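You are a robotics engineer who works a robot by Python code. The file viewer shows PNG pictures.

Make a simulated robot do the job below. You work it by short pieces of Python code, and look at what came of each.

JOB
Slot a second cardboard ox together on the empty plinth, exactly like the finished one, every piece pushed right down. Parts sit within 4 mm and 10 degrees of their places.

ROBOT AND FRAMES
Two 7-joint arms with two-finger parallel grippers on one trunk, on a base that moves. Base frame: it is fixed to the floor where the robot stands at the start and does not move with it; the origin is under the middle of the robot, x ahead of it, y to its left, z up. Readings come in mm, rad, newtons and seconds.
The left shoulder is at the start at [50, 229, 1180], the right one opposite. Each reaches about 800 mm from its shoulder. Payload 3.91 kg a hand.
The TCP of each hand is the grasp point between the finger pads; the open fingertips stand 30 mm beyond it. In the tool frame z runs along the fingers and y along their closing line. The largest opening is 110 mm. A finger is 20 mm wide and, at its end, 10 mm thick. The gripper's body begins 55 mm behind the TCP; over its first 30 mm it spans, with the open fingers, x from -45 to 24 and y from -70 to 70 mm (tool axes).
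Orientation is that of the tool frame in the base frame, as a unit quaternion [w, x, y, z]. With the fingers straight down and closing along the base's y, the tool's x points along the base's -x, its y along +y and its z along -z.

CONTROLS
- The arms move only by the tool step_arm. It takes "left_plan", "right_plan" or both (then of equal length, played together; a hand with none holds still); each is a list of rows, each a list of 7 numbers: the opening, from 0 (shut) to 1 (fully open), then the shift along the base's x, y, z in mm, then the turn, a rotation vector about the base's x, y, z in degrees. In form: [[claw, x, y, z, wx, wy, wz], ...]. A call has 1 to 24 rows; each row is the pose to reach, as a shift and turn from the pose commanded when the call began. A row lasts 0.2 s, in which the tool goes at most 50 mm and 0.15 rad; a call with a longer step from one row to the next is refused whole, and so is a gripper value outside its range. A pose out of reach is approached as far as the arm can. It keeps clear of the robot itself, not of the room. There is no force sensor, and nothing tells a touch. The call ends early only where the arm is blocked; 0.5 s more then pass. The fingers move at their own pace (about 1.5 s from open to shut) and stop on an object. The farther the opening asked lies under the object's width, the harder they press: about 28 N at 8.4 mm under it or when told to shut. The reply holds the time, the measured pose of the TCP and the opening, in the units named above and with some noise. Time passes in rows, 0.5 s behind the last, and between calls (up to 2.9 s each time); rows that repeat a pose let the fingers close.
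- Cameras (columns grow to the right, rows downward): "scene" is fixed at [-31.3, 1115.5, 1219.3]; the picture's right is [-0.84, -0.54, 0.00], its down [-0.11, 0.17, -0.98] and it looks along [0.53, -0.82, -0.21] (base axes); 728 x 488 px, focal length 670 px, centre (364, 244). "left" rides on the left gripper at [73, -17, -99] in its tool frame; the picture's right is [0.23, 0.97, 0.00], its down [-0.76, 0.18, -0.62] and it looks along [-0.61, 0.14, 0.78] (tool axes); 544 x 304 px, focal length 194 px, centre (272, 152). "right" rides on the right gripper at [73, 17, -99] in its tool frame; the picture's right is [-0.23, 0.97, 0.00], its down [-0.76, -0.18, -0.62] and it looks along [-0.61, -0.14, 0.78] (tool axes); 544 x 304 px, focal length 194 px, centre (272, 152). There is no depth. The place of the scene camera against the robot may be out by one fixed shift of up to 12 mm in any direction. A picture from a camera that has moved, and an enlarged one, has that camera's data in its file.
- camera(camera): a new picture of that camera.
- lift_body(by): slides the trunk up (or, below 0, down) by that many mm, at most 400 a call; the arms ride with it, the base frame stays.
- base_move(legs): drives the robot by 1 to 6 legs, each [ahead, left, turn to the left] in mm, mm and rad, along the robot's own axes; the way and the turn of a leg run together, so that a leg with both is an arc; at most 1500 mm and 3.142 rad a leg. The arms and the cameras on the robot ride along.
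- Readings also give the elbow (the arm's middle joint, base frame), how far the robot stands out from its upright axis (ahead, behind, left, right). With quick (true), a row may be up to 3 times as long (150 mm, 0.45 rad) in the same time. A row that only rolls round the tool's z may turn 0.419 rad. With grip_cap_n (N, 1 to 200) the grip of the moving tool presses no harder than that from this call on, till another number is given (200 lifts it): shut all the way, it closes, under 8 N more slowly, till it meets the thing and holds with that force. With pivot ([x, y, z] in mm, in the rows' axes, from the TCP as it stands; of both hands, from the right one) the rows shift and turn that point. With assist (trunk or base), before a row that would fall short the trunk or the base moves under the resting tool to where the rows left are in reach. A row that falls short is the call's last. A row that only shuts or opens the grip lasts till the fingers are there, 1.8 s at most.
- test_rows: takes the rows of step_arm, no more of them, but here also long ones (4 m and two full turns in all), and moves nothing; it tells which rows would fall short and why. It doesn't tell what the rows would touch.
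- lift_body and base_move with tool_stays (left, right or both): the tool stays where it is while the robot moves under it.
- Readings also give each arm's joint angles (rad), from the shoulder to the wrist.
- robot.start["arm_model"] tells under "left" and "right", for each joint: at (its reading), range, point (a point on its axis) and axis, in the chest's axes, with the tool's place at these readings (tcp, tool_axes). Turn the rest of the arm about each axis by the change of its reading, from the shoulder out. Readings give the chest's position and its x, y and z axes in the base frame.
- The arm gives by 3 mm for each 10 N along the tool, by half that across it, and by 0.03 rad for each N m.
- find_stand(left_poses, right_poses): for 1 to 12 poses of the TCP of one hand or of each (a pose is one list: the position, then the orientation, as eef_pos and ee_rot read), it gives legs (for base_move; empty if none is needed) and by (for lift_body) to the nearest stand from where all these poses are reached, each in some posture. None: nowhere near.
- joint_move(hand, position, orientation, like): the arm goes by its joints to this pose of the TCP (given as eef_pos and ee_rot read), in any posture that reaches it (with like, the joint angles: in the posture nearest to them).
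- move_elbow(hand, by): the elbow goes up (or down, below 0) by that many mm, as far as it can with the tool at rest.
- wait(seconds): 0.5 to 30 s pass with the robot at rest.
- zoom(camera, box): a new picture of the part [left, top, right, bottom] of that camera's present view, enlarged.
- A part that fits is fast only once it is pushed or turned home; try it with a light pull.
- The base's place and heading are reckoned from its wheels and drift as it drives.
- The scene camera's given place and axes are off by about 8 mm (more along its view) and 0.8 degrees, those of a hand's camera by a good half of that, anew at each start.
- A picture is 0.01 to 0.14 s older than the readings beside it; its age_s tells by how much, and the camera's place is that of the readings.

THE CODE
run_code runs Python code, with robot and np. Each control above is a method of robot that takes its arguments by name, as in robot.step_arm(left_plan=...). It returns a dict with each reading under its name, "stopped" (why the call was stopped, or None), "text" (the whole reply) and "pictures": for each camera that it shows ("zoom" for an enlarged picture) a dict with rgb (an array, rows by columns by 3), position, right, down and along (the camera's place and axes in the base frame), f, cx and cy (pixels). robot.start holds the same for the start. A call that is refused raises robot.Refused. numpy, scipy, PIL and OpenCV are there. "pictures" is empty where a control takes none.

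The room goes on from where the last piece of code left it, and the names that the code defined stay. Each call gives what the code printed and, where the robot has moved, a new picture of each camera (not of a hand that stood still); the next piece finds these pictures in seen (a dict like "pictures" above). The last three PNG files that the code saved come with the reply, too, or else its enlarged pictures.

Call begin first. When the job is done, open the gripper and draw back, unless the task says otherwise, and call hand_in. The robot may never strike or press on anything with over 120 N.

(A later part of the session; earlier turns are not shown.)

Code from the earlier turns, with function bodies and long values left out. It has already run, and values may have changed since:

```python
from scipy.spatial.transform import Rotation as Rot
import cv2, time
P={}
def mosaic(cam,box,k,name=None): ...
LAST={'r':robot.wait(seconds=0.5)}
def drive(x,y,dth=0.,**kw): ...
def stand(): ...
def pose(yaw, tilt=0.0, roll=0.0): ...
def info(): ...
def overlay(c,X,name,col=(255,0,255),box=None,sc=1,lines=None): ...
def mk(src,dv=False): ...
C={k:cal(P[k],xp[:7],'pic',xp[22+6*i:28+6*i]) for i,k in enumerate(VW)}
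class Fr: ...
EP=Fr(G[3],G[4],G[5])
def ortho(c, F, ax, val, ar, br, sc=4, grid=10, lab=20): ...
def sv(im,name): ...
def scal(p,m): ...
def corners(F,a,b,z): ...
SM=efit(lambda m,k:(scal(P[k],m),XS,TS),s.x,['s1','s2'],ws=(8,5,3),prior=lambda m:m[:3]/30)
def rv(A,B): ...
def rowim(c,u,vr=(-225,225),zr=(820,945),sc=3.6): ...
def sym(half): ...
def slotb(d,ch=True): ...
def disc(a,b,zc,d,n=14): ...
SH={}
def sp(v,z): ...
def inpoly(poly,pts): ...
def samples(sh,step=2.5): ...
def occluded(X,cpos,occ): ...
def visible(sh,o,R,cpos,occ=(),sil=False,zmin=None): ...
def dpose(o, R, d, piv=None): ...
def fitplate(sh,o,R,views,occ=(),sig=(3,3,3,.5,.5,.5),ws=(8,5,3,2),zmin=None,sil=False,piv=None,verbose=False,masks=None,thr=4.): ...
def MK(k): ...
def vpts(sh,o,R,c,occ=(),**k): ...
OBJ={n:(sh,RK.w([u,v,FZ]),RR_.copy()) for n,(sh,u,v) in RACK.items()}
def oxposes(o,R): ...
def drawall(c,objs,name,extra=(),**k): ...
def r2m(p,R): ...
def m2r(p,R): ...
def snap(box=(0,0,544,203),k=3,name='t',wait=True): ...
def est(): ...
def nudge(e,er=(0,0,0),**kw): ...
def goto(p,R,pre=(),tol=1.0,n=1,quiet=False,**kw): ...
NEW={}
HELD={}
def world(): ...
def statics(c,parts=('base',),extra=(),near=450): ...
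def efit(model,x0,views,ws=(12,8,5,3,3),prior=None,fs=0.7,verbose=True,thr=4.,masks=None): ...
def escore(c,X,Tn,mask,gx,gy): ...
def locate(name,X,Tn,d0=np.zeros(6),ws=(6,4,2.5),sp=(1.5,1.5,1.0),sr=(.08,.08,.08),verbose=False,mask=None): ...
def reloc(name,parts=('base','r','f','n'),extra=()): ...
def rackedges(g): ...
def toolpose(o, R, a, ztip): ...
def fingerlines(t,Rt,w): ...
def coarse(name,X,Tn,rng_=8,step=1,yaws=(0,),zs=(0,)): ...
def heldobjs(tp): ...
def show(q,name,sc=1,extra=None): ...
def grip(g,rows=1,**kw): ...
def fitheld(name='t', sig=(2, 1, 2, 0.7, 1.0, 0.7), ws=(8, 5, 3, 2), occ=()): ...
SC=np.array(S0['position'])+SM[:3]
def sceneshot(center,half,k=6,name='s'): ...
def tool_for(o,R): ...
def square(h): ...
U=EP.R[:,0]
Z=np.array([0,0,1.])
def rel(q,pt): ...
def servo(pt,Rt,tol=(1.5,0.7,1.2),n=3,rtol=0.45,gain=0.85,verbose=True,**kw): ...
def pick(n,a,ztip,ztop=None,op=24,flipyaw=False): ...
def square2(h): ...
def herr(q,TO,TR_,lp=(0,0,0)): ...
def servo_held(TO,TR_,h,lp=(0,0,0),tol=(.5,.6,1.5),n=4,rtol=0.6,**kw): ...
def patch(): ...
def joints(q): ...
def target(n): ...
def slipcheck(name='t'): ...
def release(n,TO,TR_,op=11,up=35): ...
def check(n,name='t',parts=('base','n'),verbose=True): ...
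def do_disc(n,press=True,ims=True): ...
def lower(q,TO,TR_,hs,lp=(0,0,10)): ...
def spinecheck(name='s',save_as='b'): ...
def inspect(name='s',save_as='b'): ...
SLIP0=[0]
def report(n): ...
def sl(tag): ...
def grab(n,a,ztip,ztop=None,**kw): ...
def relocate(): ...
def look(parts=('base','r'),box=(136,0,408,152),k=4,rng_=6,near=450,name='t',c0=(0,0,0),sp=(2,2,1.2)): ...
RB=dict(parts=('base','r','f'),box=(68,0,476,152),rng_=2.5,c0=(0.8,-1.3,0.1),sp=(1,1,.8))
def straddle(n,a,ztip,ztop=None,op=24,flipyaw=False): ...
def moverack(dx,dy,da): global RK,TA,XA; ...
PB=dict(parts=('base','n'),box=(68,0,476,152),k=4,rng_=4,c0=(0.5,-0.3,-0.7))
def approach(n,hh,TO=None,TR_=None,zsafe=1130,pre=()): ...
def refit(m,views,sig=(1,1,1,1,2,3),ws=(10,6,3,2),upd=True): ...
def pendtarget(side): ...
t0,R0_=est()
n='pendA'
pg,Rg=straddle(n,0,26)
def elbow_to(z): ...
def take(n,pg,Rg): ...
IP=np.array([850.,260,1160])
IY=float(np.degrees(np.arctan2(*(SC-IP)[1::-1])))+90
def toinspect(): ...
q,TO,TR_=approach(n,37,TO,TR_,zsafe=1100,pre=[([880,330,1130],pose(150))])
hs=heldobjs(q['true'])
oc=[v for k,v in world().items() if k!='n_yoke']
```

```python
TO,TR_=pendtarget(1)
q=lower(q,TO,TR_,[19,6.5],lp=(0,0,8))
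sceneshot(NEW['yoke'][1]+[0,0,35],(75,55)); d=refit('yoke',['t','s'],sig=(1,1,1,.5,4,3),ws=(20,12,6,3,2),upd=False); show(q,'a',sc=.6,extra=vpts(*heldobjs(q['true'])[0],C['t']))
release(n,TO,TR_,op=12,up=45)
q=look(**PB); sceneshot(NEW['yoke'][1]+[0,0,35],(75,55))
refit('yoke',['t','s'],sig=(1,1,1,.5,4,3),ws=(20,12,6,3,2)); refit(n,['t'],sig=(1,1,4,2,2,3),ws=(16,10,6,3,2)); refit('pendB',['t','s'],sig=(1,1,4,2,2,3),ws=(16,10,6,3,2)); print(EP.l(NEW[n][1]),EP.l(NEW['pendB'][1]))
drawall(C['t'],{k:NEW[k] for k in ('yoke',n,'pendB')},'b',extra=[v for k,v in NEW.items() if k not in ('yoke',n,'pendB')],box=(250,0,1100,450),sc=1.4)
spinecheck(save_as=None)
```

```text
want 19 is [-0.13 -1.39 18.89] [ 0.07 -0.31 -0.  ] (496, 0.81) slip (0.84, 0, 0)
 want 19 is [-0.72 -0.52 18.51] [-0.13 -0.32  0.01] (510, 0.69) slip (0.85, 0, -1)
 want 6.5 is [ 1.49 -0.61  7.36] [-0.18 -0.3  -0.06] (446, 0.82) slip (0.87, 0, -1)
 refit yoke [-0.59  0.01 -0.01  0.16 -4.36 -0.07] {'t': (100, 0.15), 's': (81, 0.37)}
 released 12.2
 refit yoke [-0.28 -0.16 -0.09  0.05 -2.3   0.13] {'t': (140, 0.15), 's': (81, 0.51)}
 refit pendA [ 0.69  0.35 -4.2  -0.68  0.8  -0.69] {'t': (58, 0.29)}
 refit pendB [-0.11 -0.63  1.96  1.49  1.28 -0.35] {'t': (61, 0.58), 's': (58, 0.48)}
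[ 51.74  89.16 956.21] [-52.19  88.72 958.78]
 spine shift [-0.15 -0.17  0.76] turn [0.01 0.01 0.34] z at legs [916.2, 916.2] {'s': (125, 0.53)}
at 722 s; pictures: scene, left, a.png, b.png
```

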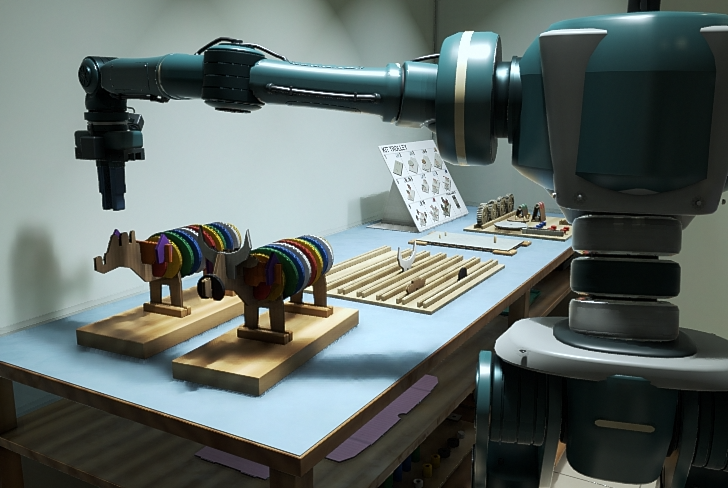

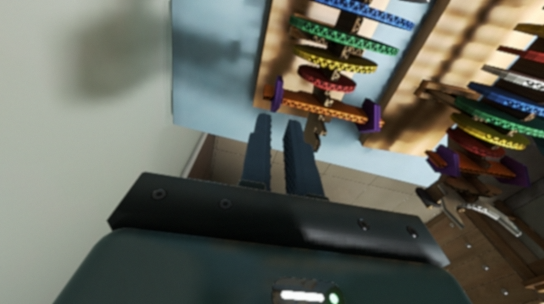

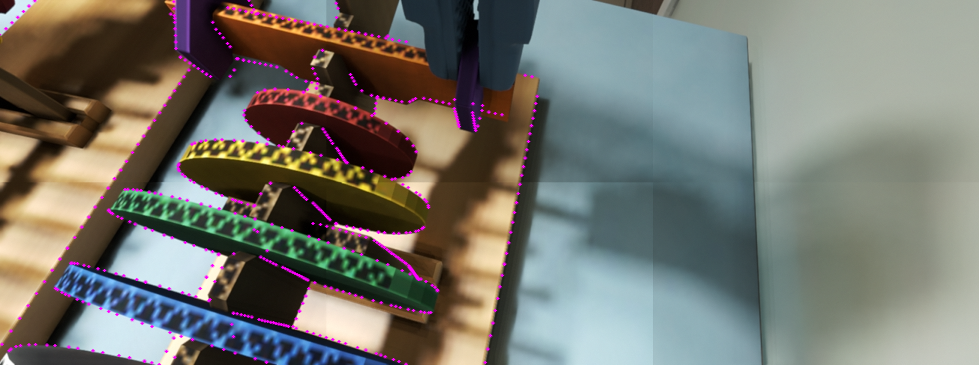

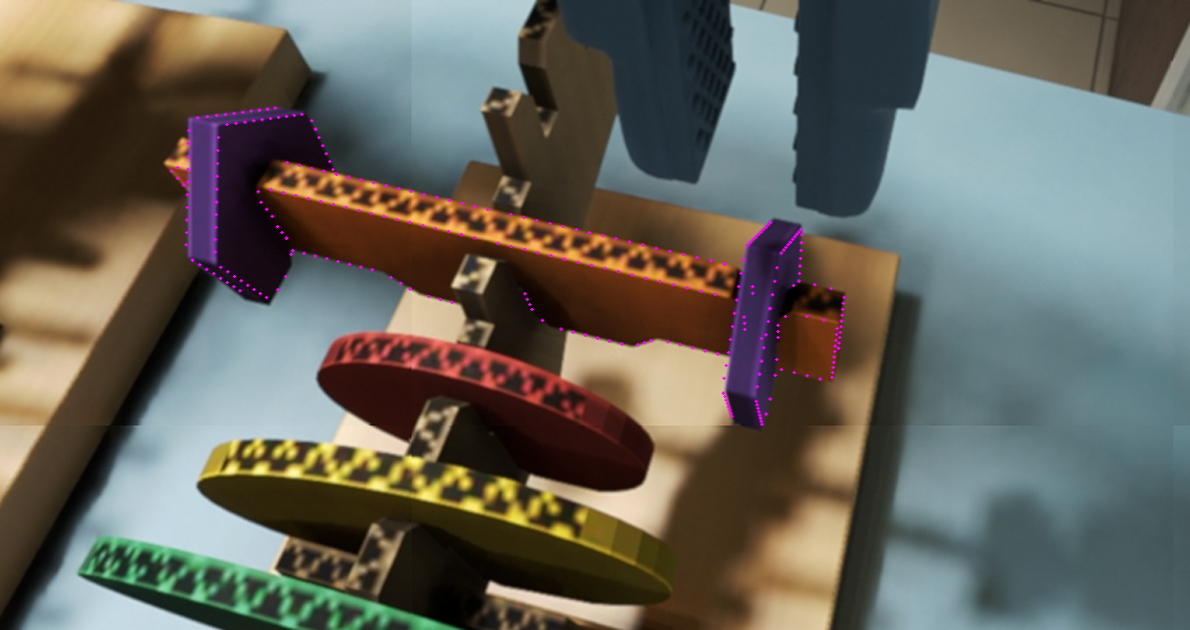

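```python
def straddle(n,a,ztip,ztop=None,op=24):
    sh,o,R=OBJ[n]; ztop=SH[sh][:,1].max() if ztop is None else ztop
    pg,Rg=toolpose(o,R,a,ztip); hov=ztop-ztip+15
    t0,R0_=est(); zt=max(1130,t0[2]); mid=np.array([800,50,zt])
    Rm=Rot.from_rotvec(np.radians(rv(Rg,R0_))/2).as_matrix()@R0_
    goto(np.r_[pg[:2],1020],Rg,pre=[(np.r_[t0[:2],zt],R0_),(mid,Rm),(np.r_[pg[:2],1090],Rg)],g=op/110,n=0,quiet=True); elbow_to(1270)
    goto(pg+[0,0,hov+12],Rg,n=0,quiet=True)
    q=look(**RB); e=pg+[0,0,hov]-q['true'][0]; print(' hover err',-e,q['d'][:3],q['fq'])
    nudge(e,0.7*rv(Rg,q['true'][1]))
    q=servo(pg+[0,0,hov],Rg,tol=(2,1.5,2),n=2,**RB)
    nudge(pg+[0,0,3]-q['true'][0],vs=8)
    q=servo(pg,Rg,n=3,tol=(1.0,.7,1.0),**RB)
    sv(cv2.resize(overlay(C['t'],q['X'],None,lines=fingerlines(*q['true'],q['w'])),None,fx=.8,fy=.8,interpolation=cv2.INTER_AREA),'a')
    sceneshot(pg+[0,0,-25],(55,40)); overlay(C['s'],vpts(*OBJ[n],C['s']),'c',sc=1.5,lines=fingerlines(*q['true'],q['w']))
    return pg,Rg
n='ears'; pg,Rg=straddle(n,18,20); info()
```

```text
elbow None [670.1, 253.6, 1269.6] [2.07, 1.271, -2.206, 1.976, -1.499, 1.374, 0.389] 24.3
 hover err [ 2.03 -3.53 10.71] [ 0.11 -1.61 -0.74] (87, 0.38)
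 servo err [-0.81  0.72  1.5 ] [-0.   -0.06 -0.17] d [ 0.93 -2.11 -0.38] (82, 0.26)
 servo err [-0.41 -0.84  2.04] [-0.   -0.07 -0.06] d [ 0.99 -2.43 -1.52] (62, 0.36)
 servo err [0.69 0.26 0.49] [-0.02 -0.06 -0.12] d [ 0.32 -1.17 -0.08] (62, 0.22)
 servo err [0.65 0.25 0.48] [-0.02 -0.06 -0.12] d [ 0.27 -1.18 -0.09] (60, 0.25)
q [1.646, 1.178, -2.173, 1.854, -1.703, 1.052, 0.44] elbow [669.9, 217.2, 1221.3] []
at 735 s; pictures: scene, left, a.png, c.png
```

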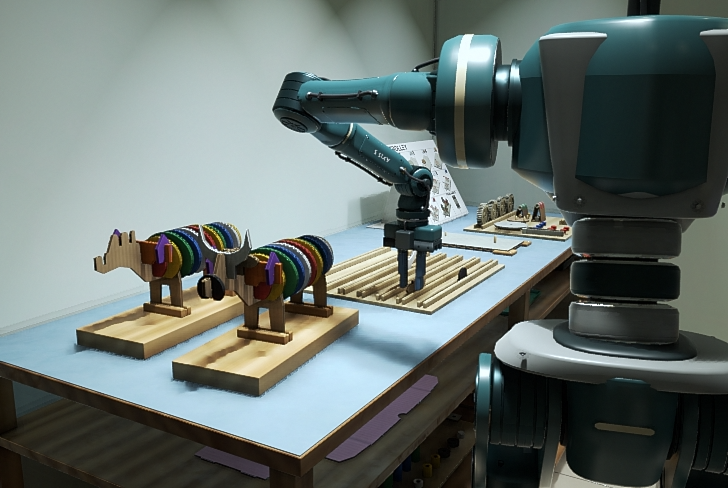

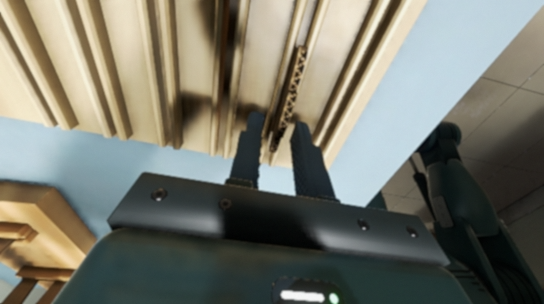

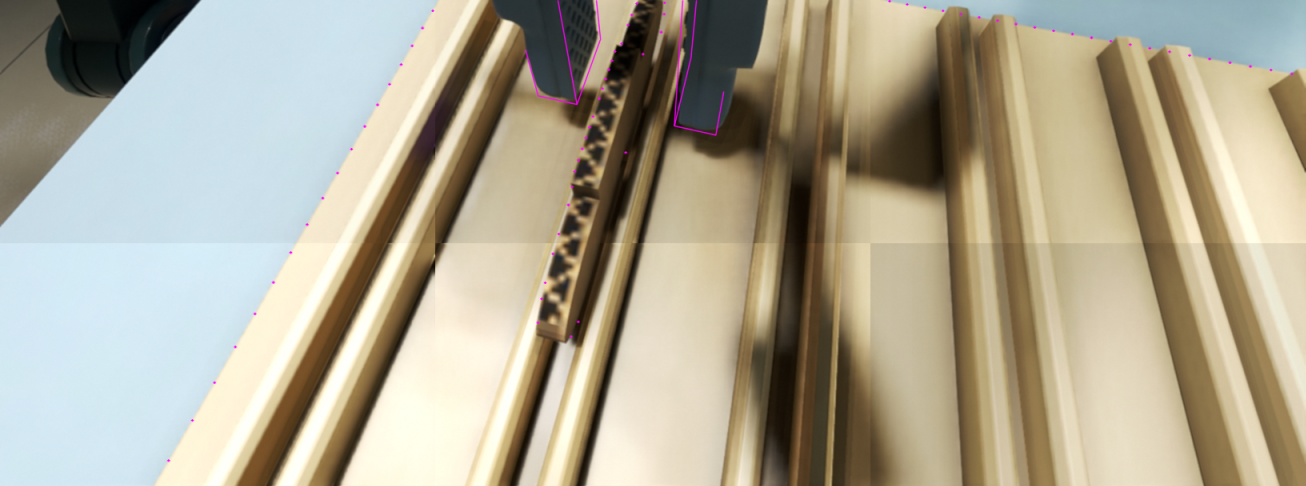

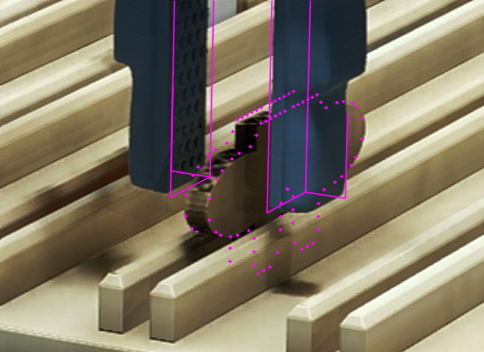

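```python
IP=np.array([880.,260,1120]); IY=float(np.degrees(np.arctan2(*(SC-IP)[1::-1])))+90
take(n,pg,Rg)
```

```text
gripped 5.2 [ 0.35 -0.04 -0.85] [-0.03 -0.13 -0.09] (49, 0.29)
 slip lifted (0.98, 0, 0) 740.3 5.2
q [2.03, 1.81, -1.552, 1.208, -1.857, 1.96, 1.414] elbow [636.9, 397.8, 1201.2] ["left joints allow a turn about the tool's z of: [4.363, -1.571]"]
inspect: cam shift [-0.17 -0.46] piece vs fingers: a -0.63 z -1.15 turn -0.03 {'s': (148, 0.46)}
 slip at IP (0.8, 0, 0) 748.9 5.2
 in hand [18.24  0.   52.02]
at 749 s; pictures: scene, left, b.png
```

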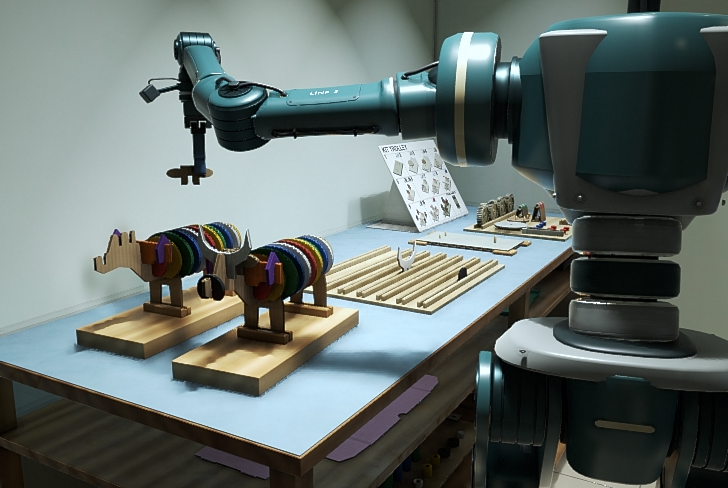

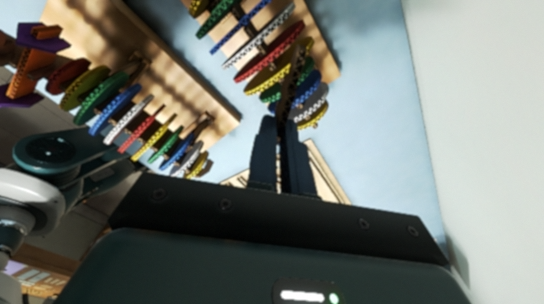

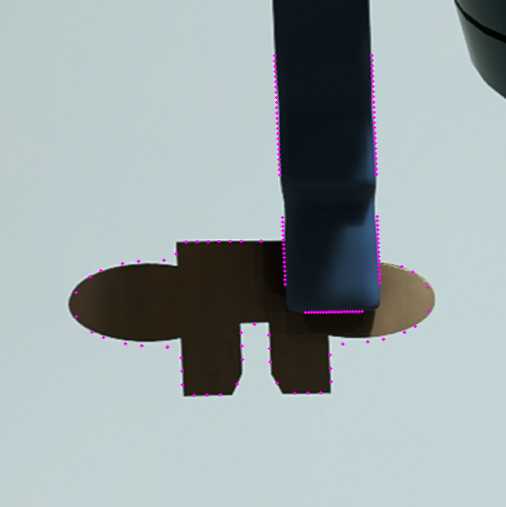

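```python
elbow_to(1280)
q,TO,TR_=approach(n,42,zsafe=1110); info()
show(q,'a',sc=.8,extra=vpts(*heldobjs(q['true'])[0],C['t']))
q=lower(q,TO,TR_,[22,8],lp=(0,0,10)); spinecheck(save_as=None)
release(n,TO,TR_,op=11.5,up=50); report(n); spinecheck(save_as=None)
```

```text
elbow None [622.3, 414.7, 1274.9] [1.049, 1.897, -1.016, 1.206, -1.443, 1.679, 1.436] 5.2
 first [-1.92 -2.07 16.6 ] [-0.02 -0.18  0.14] [ 1.24 -0.33 -0.5 ] (733, 0.57) slip (0.82, 0, 0)
 held err [ 1.19 -0.14  1.3 ] [-0.01 -0.19  0.13] d [ 0.18 -0.91 -0.58] (669, 0.51)
 held err [ 0.21 -0.28 -0.21] [-0.05 -0.19  0.15] d [ 0.53 -1.39 -0.93] (672, 0.54)
q [1.288, 2.236, -1.487, 1.262, -1.361, 1.491, 0.407] elbow [551.7, 495.6, 1276.9] []
 want 22 is [ 1.35  0.1  22.78] [ 0.09 -0.18  0.13] (549, 0.49) slip (0.8, 0, 0)
 want 22 is [ 0.38  0.95 21.53] [-0.   -0.17  0.17] (553, 0.56) slip (0.81, 0, 0)
 want 8 is [0.73 0.11 7.98] [ 0.05 -0.32  0.18] (469, 0.7) slip (0.82, 0, 0)
 spine shift [ 0.73 -0.15  0.78] turn [0.33 0.06 0.07] z at legs [916.3, 916.1] {'s': (109, 0.5)}
 released 11.3
 check ears shift a,n,z [ 0.35 -0.01  0.16] turn [0.52 0.17 0.17] {'t': (63, 0.53), 's': (61, 0.54)}
 spine shift [-0.13 -0.13  0.78] turn [0.24 0.03 0.28] z at legs [916.2, 916.1] {'s': (112, 0.54)}
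at 764 s; pictures: scene, left, a.png, r_ears.png
```

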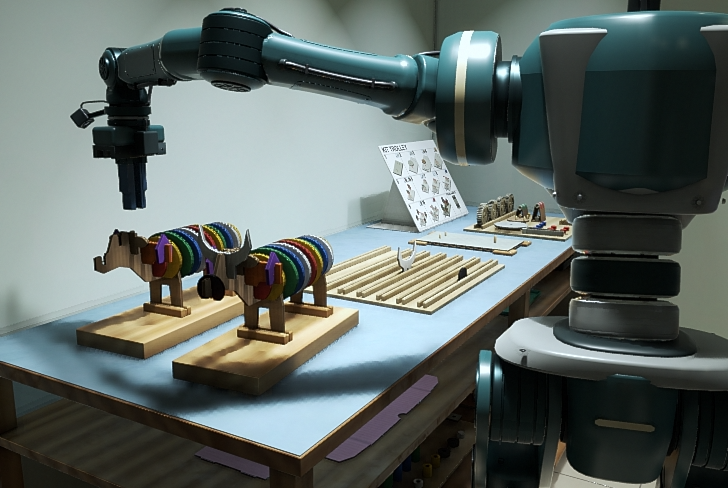

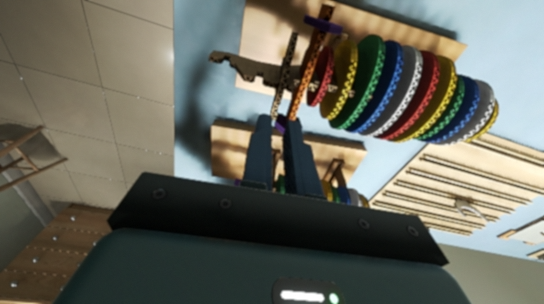

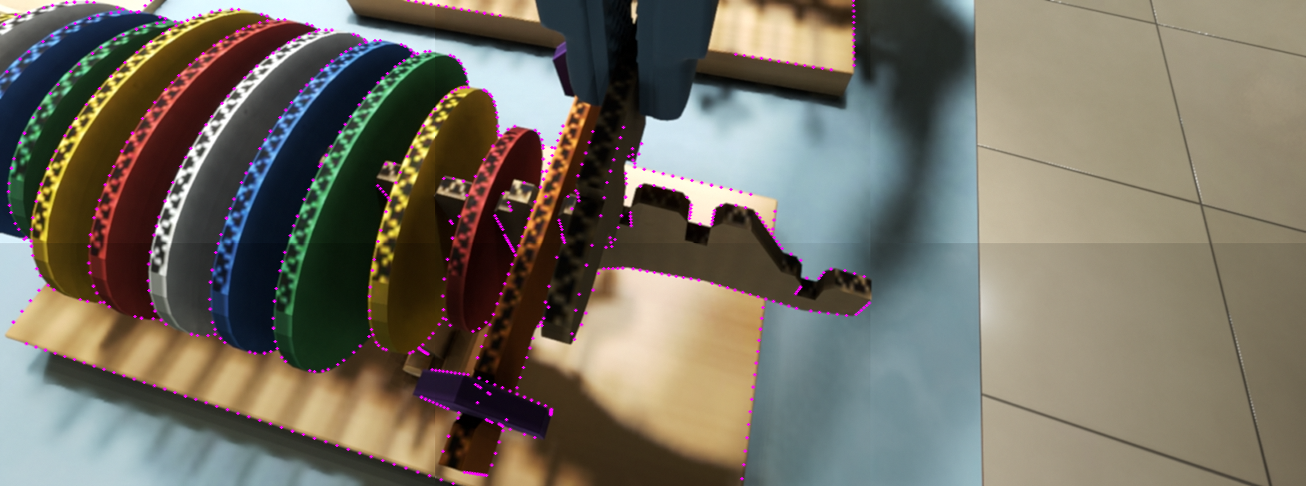

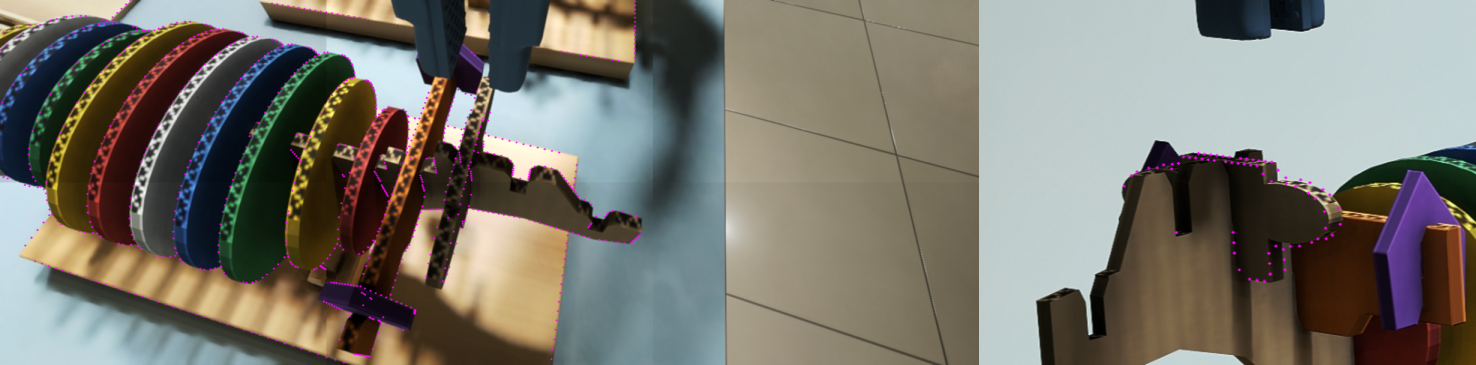

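```python
n='horns'; pg,Rg=straddle(n,18,21,ztop=55); info()
```

```text
elbow None [639.8, 119.9, 1269.8] [1.805, 0.84, -2.065, 1.117, -1.288, 1.356, -0.054] 24.1
 hover err [-1.33 -3.01  7.18] [-0.18 -1.04 -0.03] (120, 0.45)
 servo err [ 0.29 -1.08  1.04] [ 0.27  0.01 -0.08] d [ 0.32 -1.79 -0.74] (118, 0.49)
 servo err [1.66 2.5  7.01] [ 0.25  0.23 -0.04] d [ 0.73 -2.72 -0.18] (61, 0.75)
 servo err [ 0.27 -0.59  1.15] [ 0.3  -0.03 -0.15] d [ 1.32 -2.44  0.16] (59, 0.65)
 servo err [0.33 0.61 0.45] [-0.52  0.18  0.05] d [ 0.66 -1.04  0.18] (55, 0.84)
 servo err [ 0.47 -0.72  0.19] [ 0.29  0.11 -0.13] d [ 0.78 -2.24  0.73] (55, 0.49)
q [1.482, 0.752, -2.044, 0.946, -1.292, 1.11, -0.12] elbow [624.6, 95.9, 1196.8] []
at 778 s; pictures: scene, left, a.png, c.png
```

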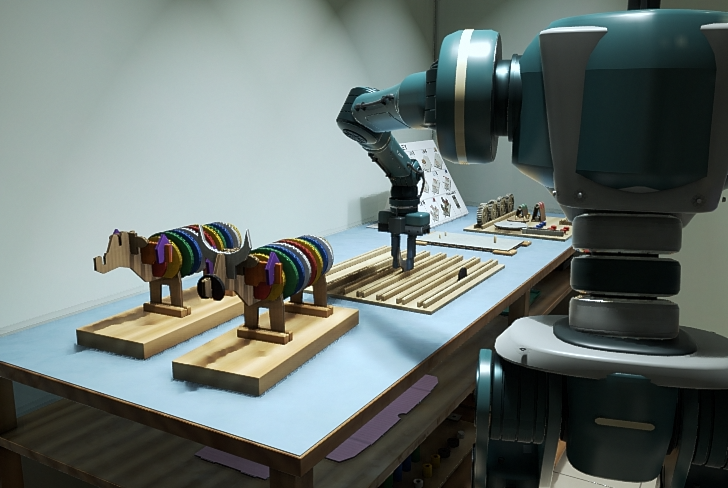

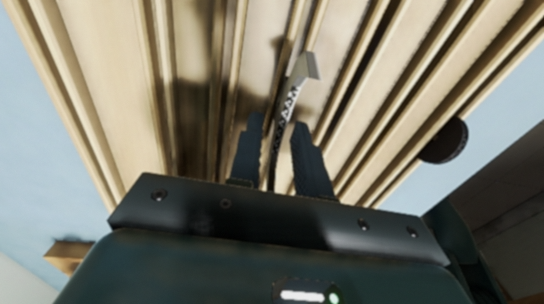

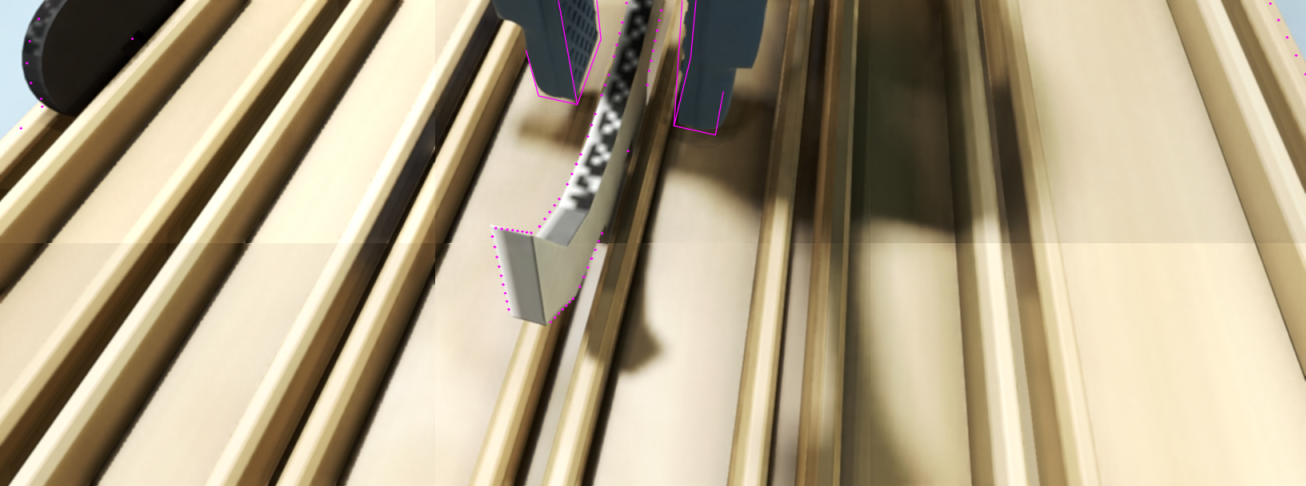

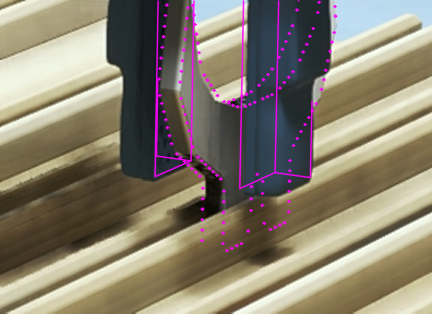

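```python
take(n,pg,Rg)
```

```text
gripped 5.7 [0.21 2.04 0.38] [0.32 0.24 0.06] (38, 0.39)
 slip lifted (0.95, 0, 0) 782.2 5.7
q [2.063, 1.808, -1.566, 1.201, -1.871, 1.972, 1.4] elbow [639.0, 403.7, 1199.4] ["left joints allow a turn about the tool's z of: [4.363, -1.571]"]
inspect: cam shift [ 0.12 -0.04] piece vs fingers: a 0.18 z -0.05 turn -0.21 {'s': (189, 0.5)}
 slip at IP (0.84, 0, 0) 791.0 5.7
 in hand [17.8   0.   50.63]
at 791 s; pictures: scene, left, b.png
```

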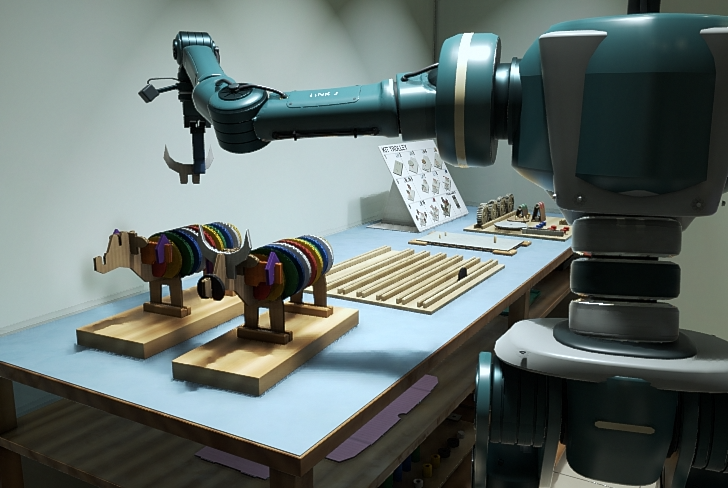

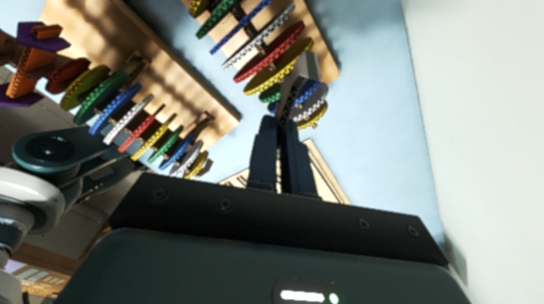

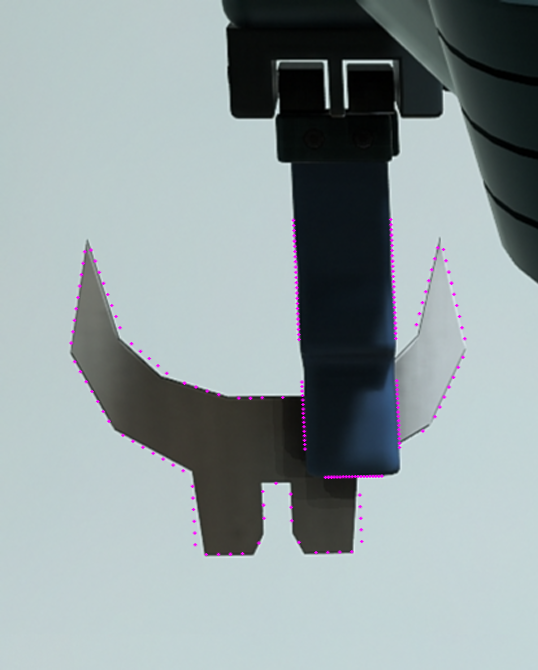

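```python
elbow_to(1280)
q,TO,TR_=approach(n,42,zsafe=1110); info()
show(q,'a',sc=.8,extra=vpts(*heldobjs(q['true'])[0],C['t']))
q=lower(q,TO,TR_,[22,8],lp=(0,0,10)); spinecheck(save_as=None)
release(n,TO,TR_,op=11,up=70); report(n); spinecheck(save_as=None)
```

```text
elbow None [623.1, 415.3, 1281.1] [0.998, 1.908, -0.99, 1.201, -1.415, 1.665, 1.431] 5.7
 first [ 0.55 -2.96 18.24] [ 0.12 -0.12  0.17] [-0.44 -0.91 -0.19] (736, 0.62) slip (0.75, 0, 0)
 held err [ 0.07  0.22 -0.19] [ 0.15 -0.14  0.18] d [ 1.05 -0.26 -0.23] (630, 0.61)
q [1.267, 2.258, -1.503, 1.223, -1.333, 1.482, 0.342] elbow [545.4, 500.5, 1278.9] []
 want 22 is [ 0.57  1.06 21.74] [ 0.1  -0.17  0.21] (509, 0.66) slip (0.8, 0, 0)
 want 22 is [ 0.58  1.04 21.73] [ 0.11 -0.15  0.2 ] (510, 0.66) slip (0.79, 0, 0)
 want 22 is [ 0.19 -0.33 21.79] [ 0.14 -0.13  0.21] (520, 0.64) slip (0.78, 0, 0)
 want 8 is [-0.15  0.02  8.2 ] [0.08 0.05 0.07] (431, 0.75) slip (0.81, 0, 0)
 spine shift [ 0.3  -0.14  0.81] turn [-0.35 -0.03  0.55] z at legs [916.2, 916.2] {'s': (95, 0.4)}
 released 10.6
 check horns shift a,n,z [-0.1  -0.01  0.57] turn [0.58 1.22 0.07] {'t': (94, 0.48), 's': (124, 1.02)}
 spine shift [ 0.02 -0.12  0.78] turn [-0.    0.01  0.41] z at legs [916.2, 916.2] {'s': (98, 0.47)}
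at 806 s; pictures: scene, left, a.png, r_horns.png
```

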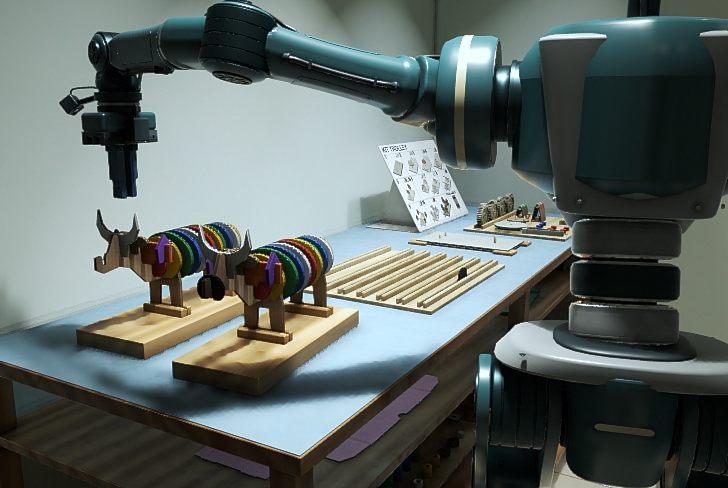

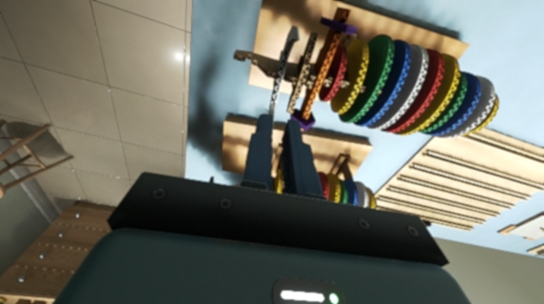

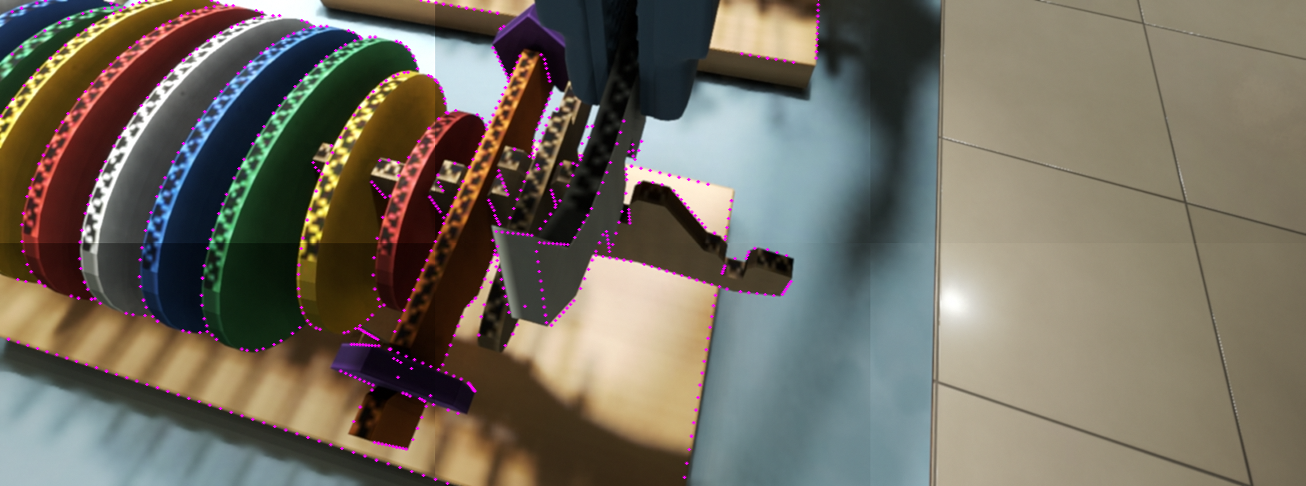

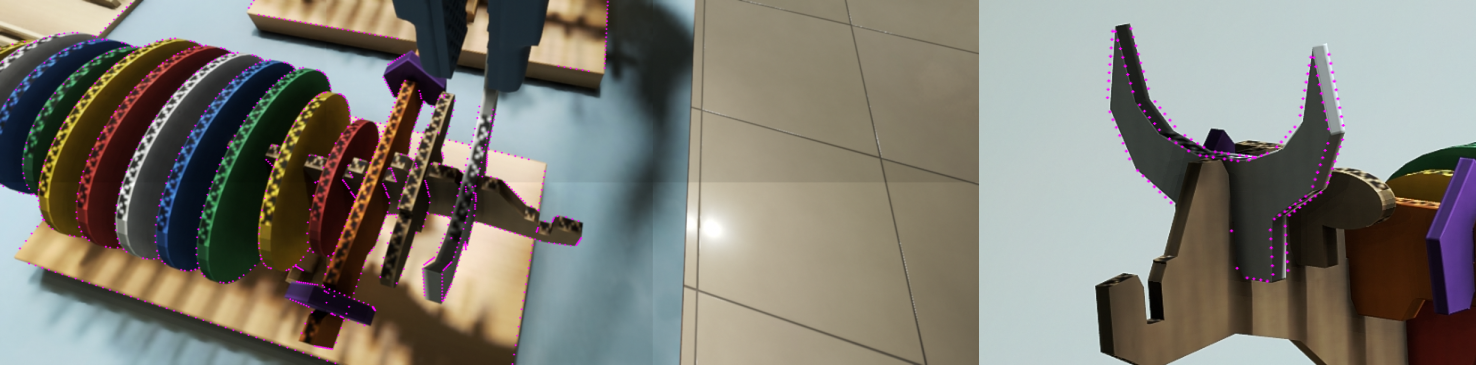

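```python
t0,R0_=est(); nudge([0,0,1150-t0[2]])
n='nose'; pg,Rg=straddle(n,16,20); info()
```

```text
elbow None [629.8, 105.6, 1273.9] [1.826, 0.778, -2.002, 1.48, -1.363, 1.344, 0.379] 23.6
 hover err [ 1.78 -2.18 12.68] [-0.01  0.92  0.28] (29, 0.57)
 servo err [-0.67 -0.59  1.77] [ 0.12 -0.01 -0.05] d [ 1.6  -2.53  0.41] (29, 0.43)
 servo err [-0.34 -0.43  1.48] [ 0.06 -0.11 -0.05] d [ 1.38 -1.98  0.34] (25, 0.34)
 servo err [ 0.47  0.31 -0.73] [-0.02 -0.14 -0.07] d [ 1.32 -0.01  0.34] (25, 0.37)
q [1.543, 0.702, -2.059, 1.354, -1.477, 1.073, 0.374] elbow [618.6, 79.9, 1209.3] []
at 819 s; pictures: scene, left, a.png, c.png
```

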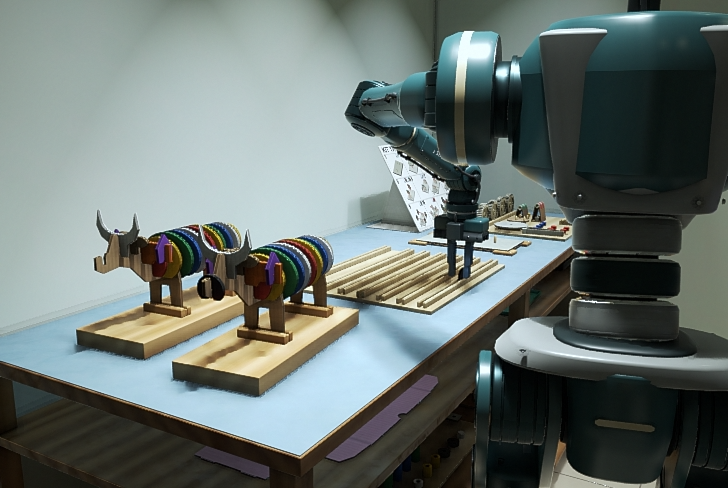

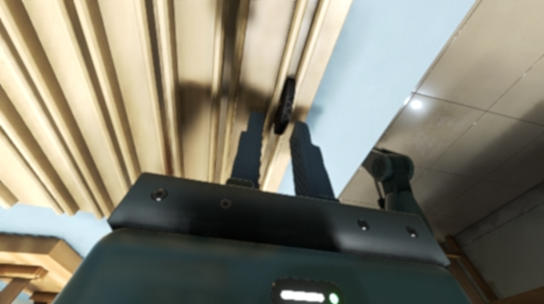

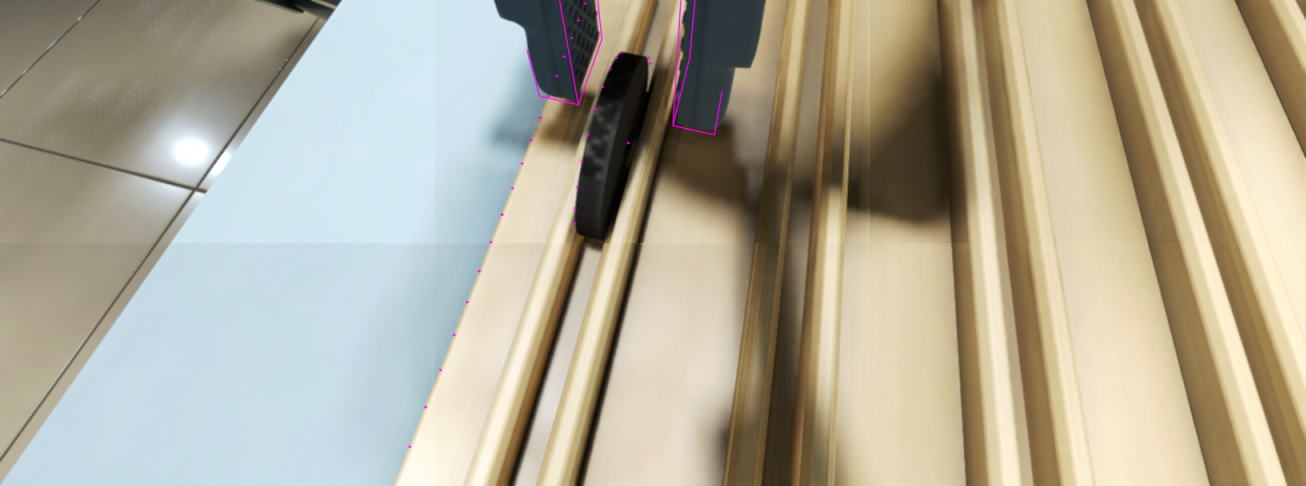

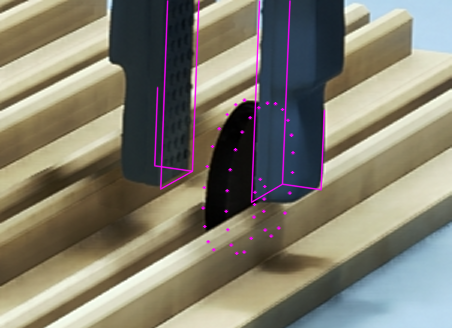

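```python
sh,o,R=OBJ[n]; po=SH[sh]; L=[np.c_[np.r_[po[:,0],po[0,0]],np.full(len(po)+1,y),np.r_[po[:,1],po[0,1]]]@R.T+o for y in (-3,3)]
overlay(C['t'],None,'a',box=(600,0,950,340),sc=2,lines=L)
```

```text
at 819 s; pictures: a.png
```

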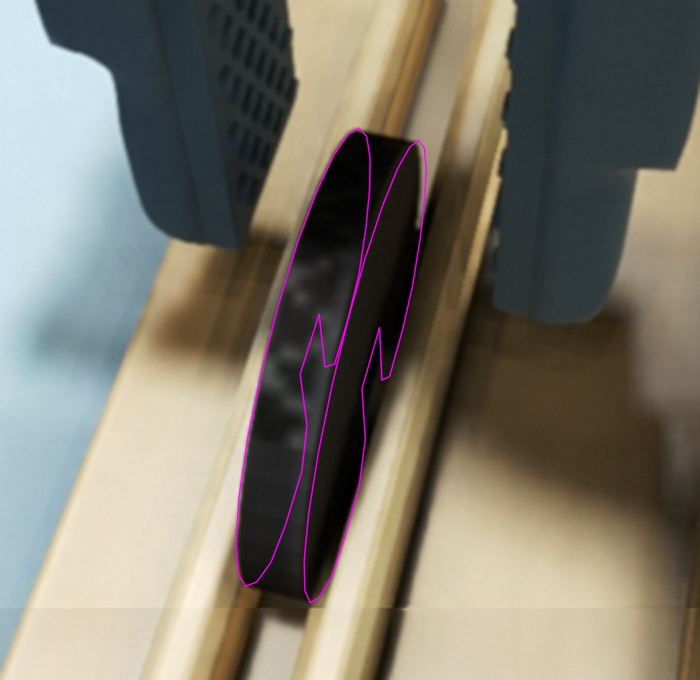

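```python
take(n,pg,Rg)
```

```text
gripped 5.0 [0.95 0.01 0.9 ] [-0.02 -0.08 -0.03] (20, 0.24)
 slip lifted (0.89, 0, 1) 823.3 5.0
q [2.126, 1.815, -1.611, 1.21, -1.888, 1.979, 1.4] elbow [639.2, 396.8, 1197.1] ["left joints allow a turn about the tool's z of: [4.363, -1.571]"]
inspect: cam shift [-0.66  0.56] piece vs fingers: a -0.95 z -1.51 turn 0.18 {'s': (124, 0.44)}
 slip at IP (0.69, 0, 1) 832.2 5.0
 in hand [16.07  0.   50.57]
at 832 s; pictures: scene, left, b.png
```

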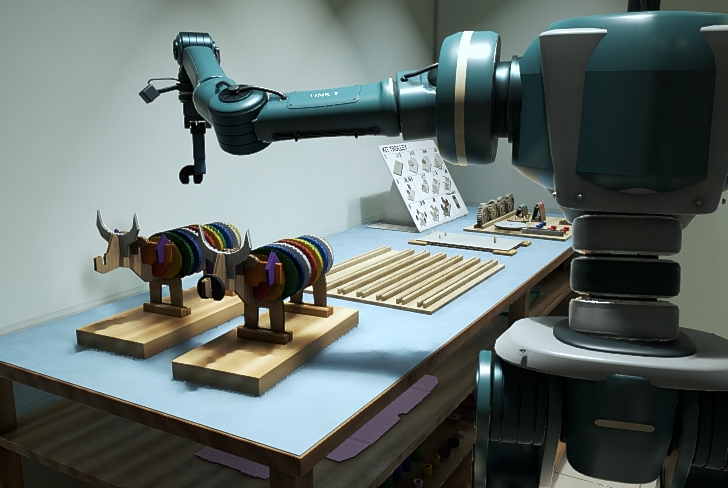

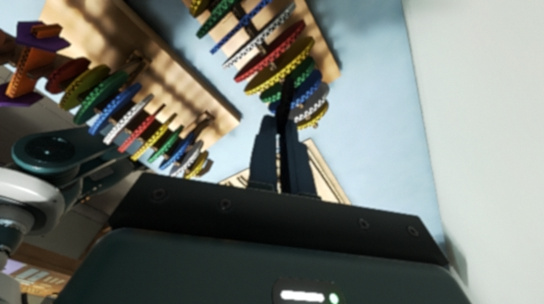

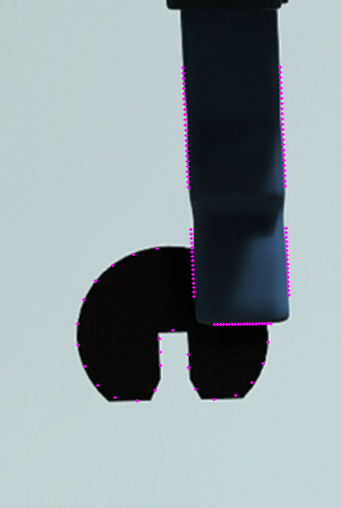

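```python
elbow_to(1280); t0,R0_=est()
TO,TR_=target(n); TOb=TO-0.5*U
q,_,_=approach(n,40,TOb,TR_,zsafe=1150,pre=[(np.r_[t0[:2],1150],pose(200))]); info()
show(q,'a',sc=.8,extra=vpts(*heldobjs(q['true'])[0],C['t']))
sceneshot(TO+[0,0,60],(70,70)); overlay(C['s'],np.vstack([vpts(*heldobjs(q['true'])[0],C['s']),vpts(*NEW['spine'],C['s'],[v for k,v in NEW.items() if k!='spine'])]),'b',sc=1.3)
```

```text
elbow None [622.0, 417.6, 1277.7] [1.026, 1.904, -1.0, 1.204, -1.429, 1.676, 1.436] 5.0
 first [ 1.55 -0.55 17.41] [-0.26 -0.14 -0.02] [ 0.17  0.94 -1.26] (526, 0.6) slip (0.71, 1, 0)
 held err [-0.84 -1.08 -0.97] [-0.26 -0.12  0.01] d [ 0.73 -0.27 -0.08] (422, 0.59)
 held err [ 0.56  0.55 -0.17] [-0.3  -0.14 -0.04] d [ 0.41 -0.05 -1.86] (416, 0.57)
q [1.438, 2.274, -1.592, 1.152, -1.44, 1.497, 0.251] elbow [541.4, 509.9, 1252.9] []
at 842 s; pictures: scene, left, a.png, b.png
```

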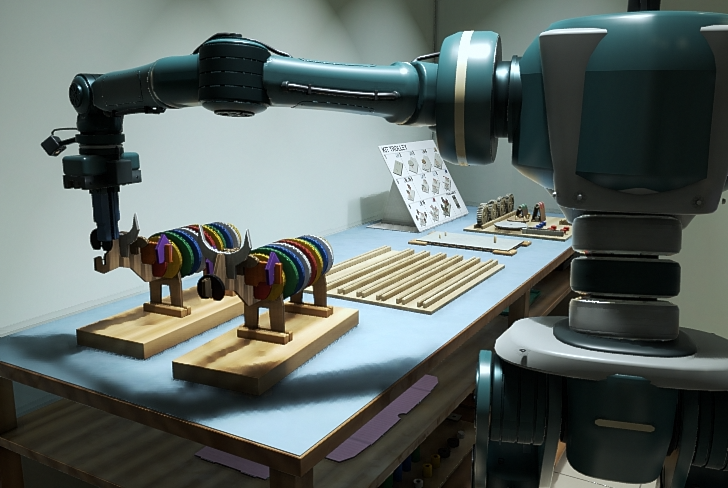

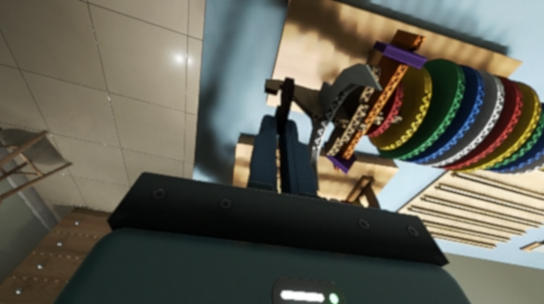

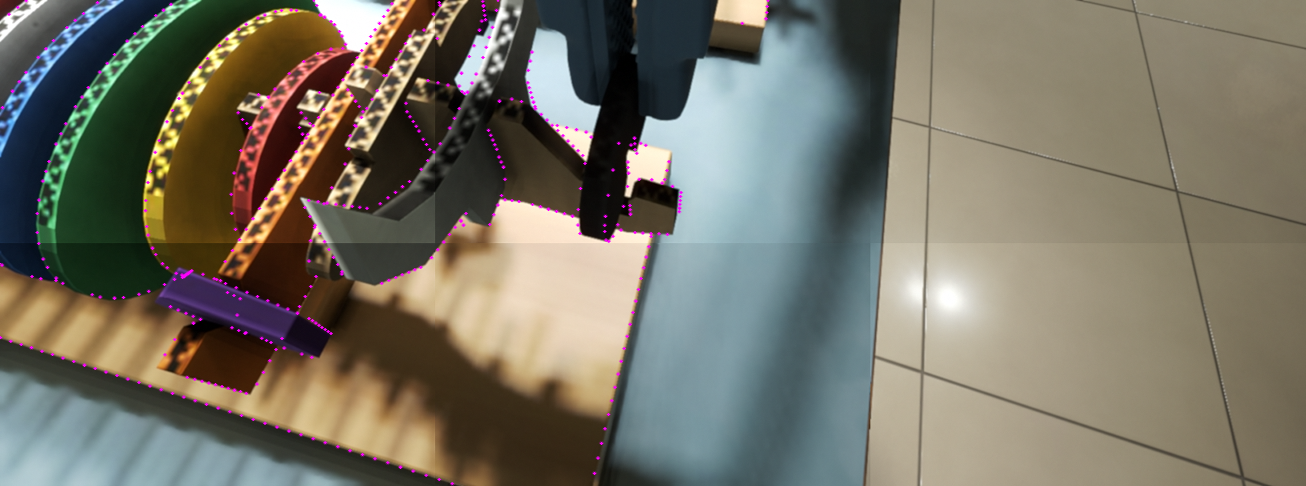

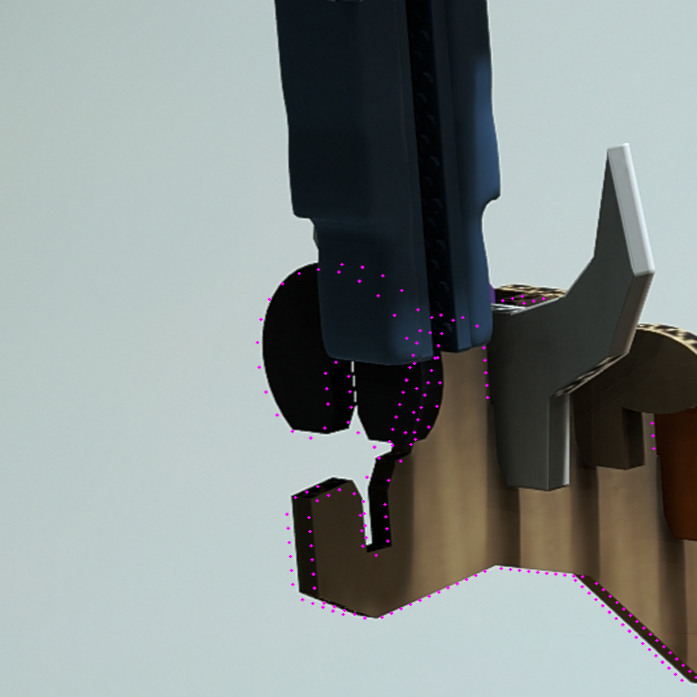

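```python
q=lower(q,TOb,TR_,[20.5],lp=(0,0,10)); spinecheck(save_as=None)
q=lower(q,TO-0.2*U,TR_,[8],lp=(0,0,10)); spinecheck(save_as=None)
sceneshot(TO+[0,0,60],(70,70)); overlay(C['s'],np.vstack([vpts(*heldobjs(q['true'])[0],C['s']),vpts(*NEW['spine'],C['s'],[v for k,v in NEW.items() if k!='spine'])]),'b',sc=1.3)
```

```text
want 20.5 is [ 1.24 -0.48 20.88] [-0.27 -0.12  0.06] (297, 0.62) slip (0.73, 1, 1)
 want 20.5 is [-0.16 -0.09 20.92] [-0.27 -0.09  0.07] (300, 0.63) slip (0.69, 1, 1)
 spine shift [ 0.04 -0.09  0.75] turn [-0.06 -0.01  0.38] z at legs [916.1, 916.2] {'s': (83, 0.37)}
 want 8 is [ 0.31 -0.04  7.56] [ 0.21  0.32 -0.09] (220, 0.4) slip (0.82, 1, 1)
 spine shift [ 0.32 -0.09  0.87] turn [-0.19  0.07  0.5 ] z at legs [916.4, 916.2] {'s': (78, 0.36)}
at 846 s; pictures: scene, left, b.png
```

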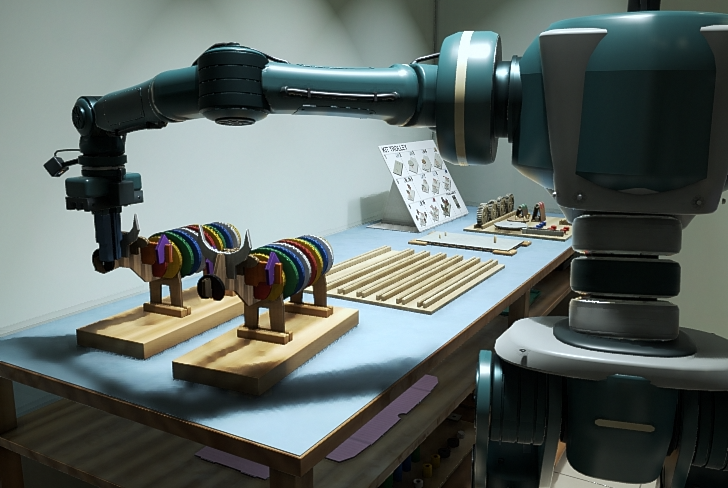

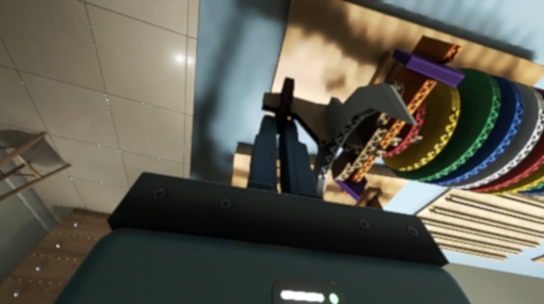

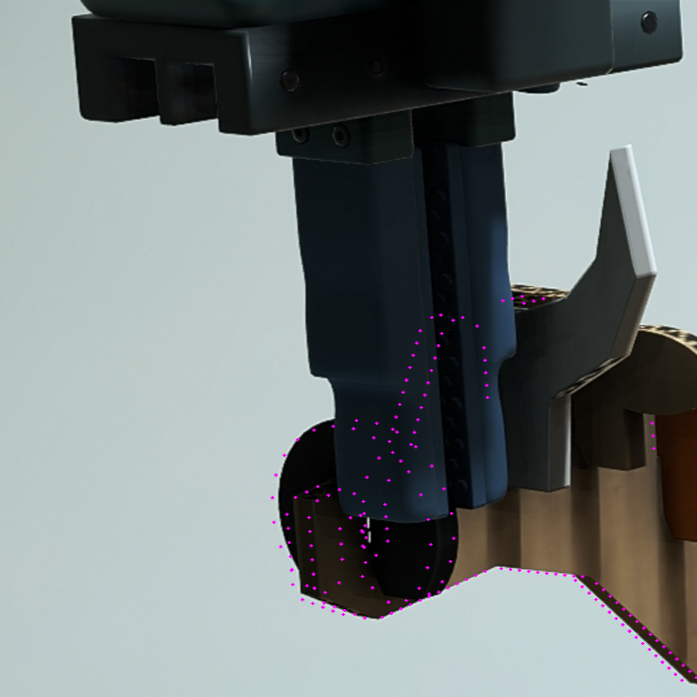

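```python
w=grip(11/110); NEW[n]=('nose',TO.copy(),TR_.copy()); HELD.clear(); nudge(-1.0*U+6*Z,vs=3); nudge(40*Z,vs=8); nudge(50*Z,vs=20)
report(n); spinecheck(save_as=None)
nudge(50*Z,g=1.0)
q=mosaic('scene',[80,195,345,365],6,'fin'); C['fin']=scal(q,SM)
```

```text
check nose shift a,n,z [1.22 0.12 1.33] turn [ 0.83 -0.3   0.56] {'t': (33, 0.74), 's': (35, 0.77)}
 spine shift [-0.11 -0.06  0.98] turn [0.01 0.12 0.49] z at legs [916.5, 916.2] {'s': (88, 0.38)}
at 852 s; pictures: scene, left, r_nose.png, fin.png
```

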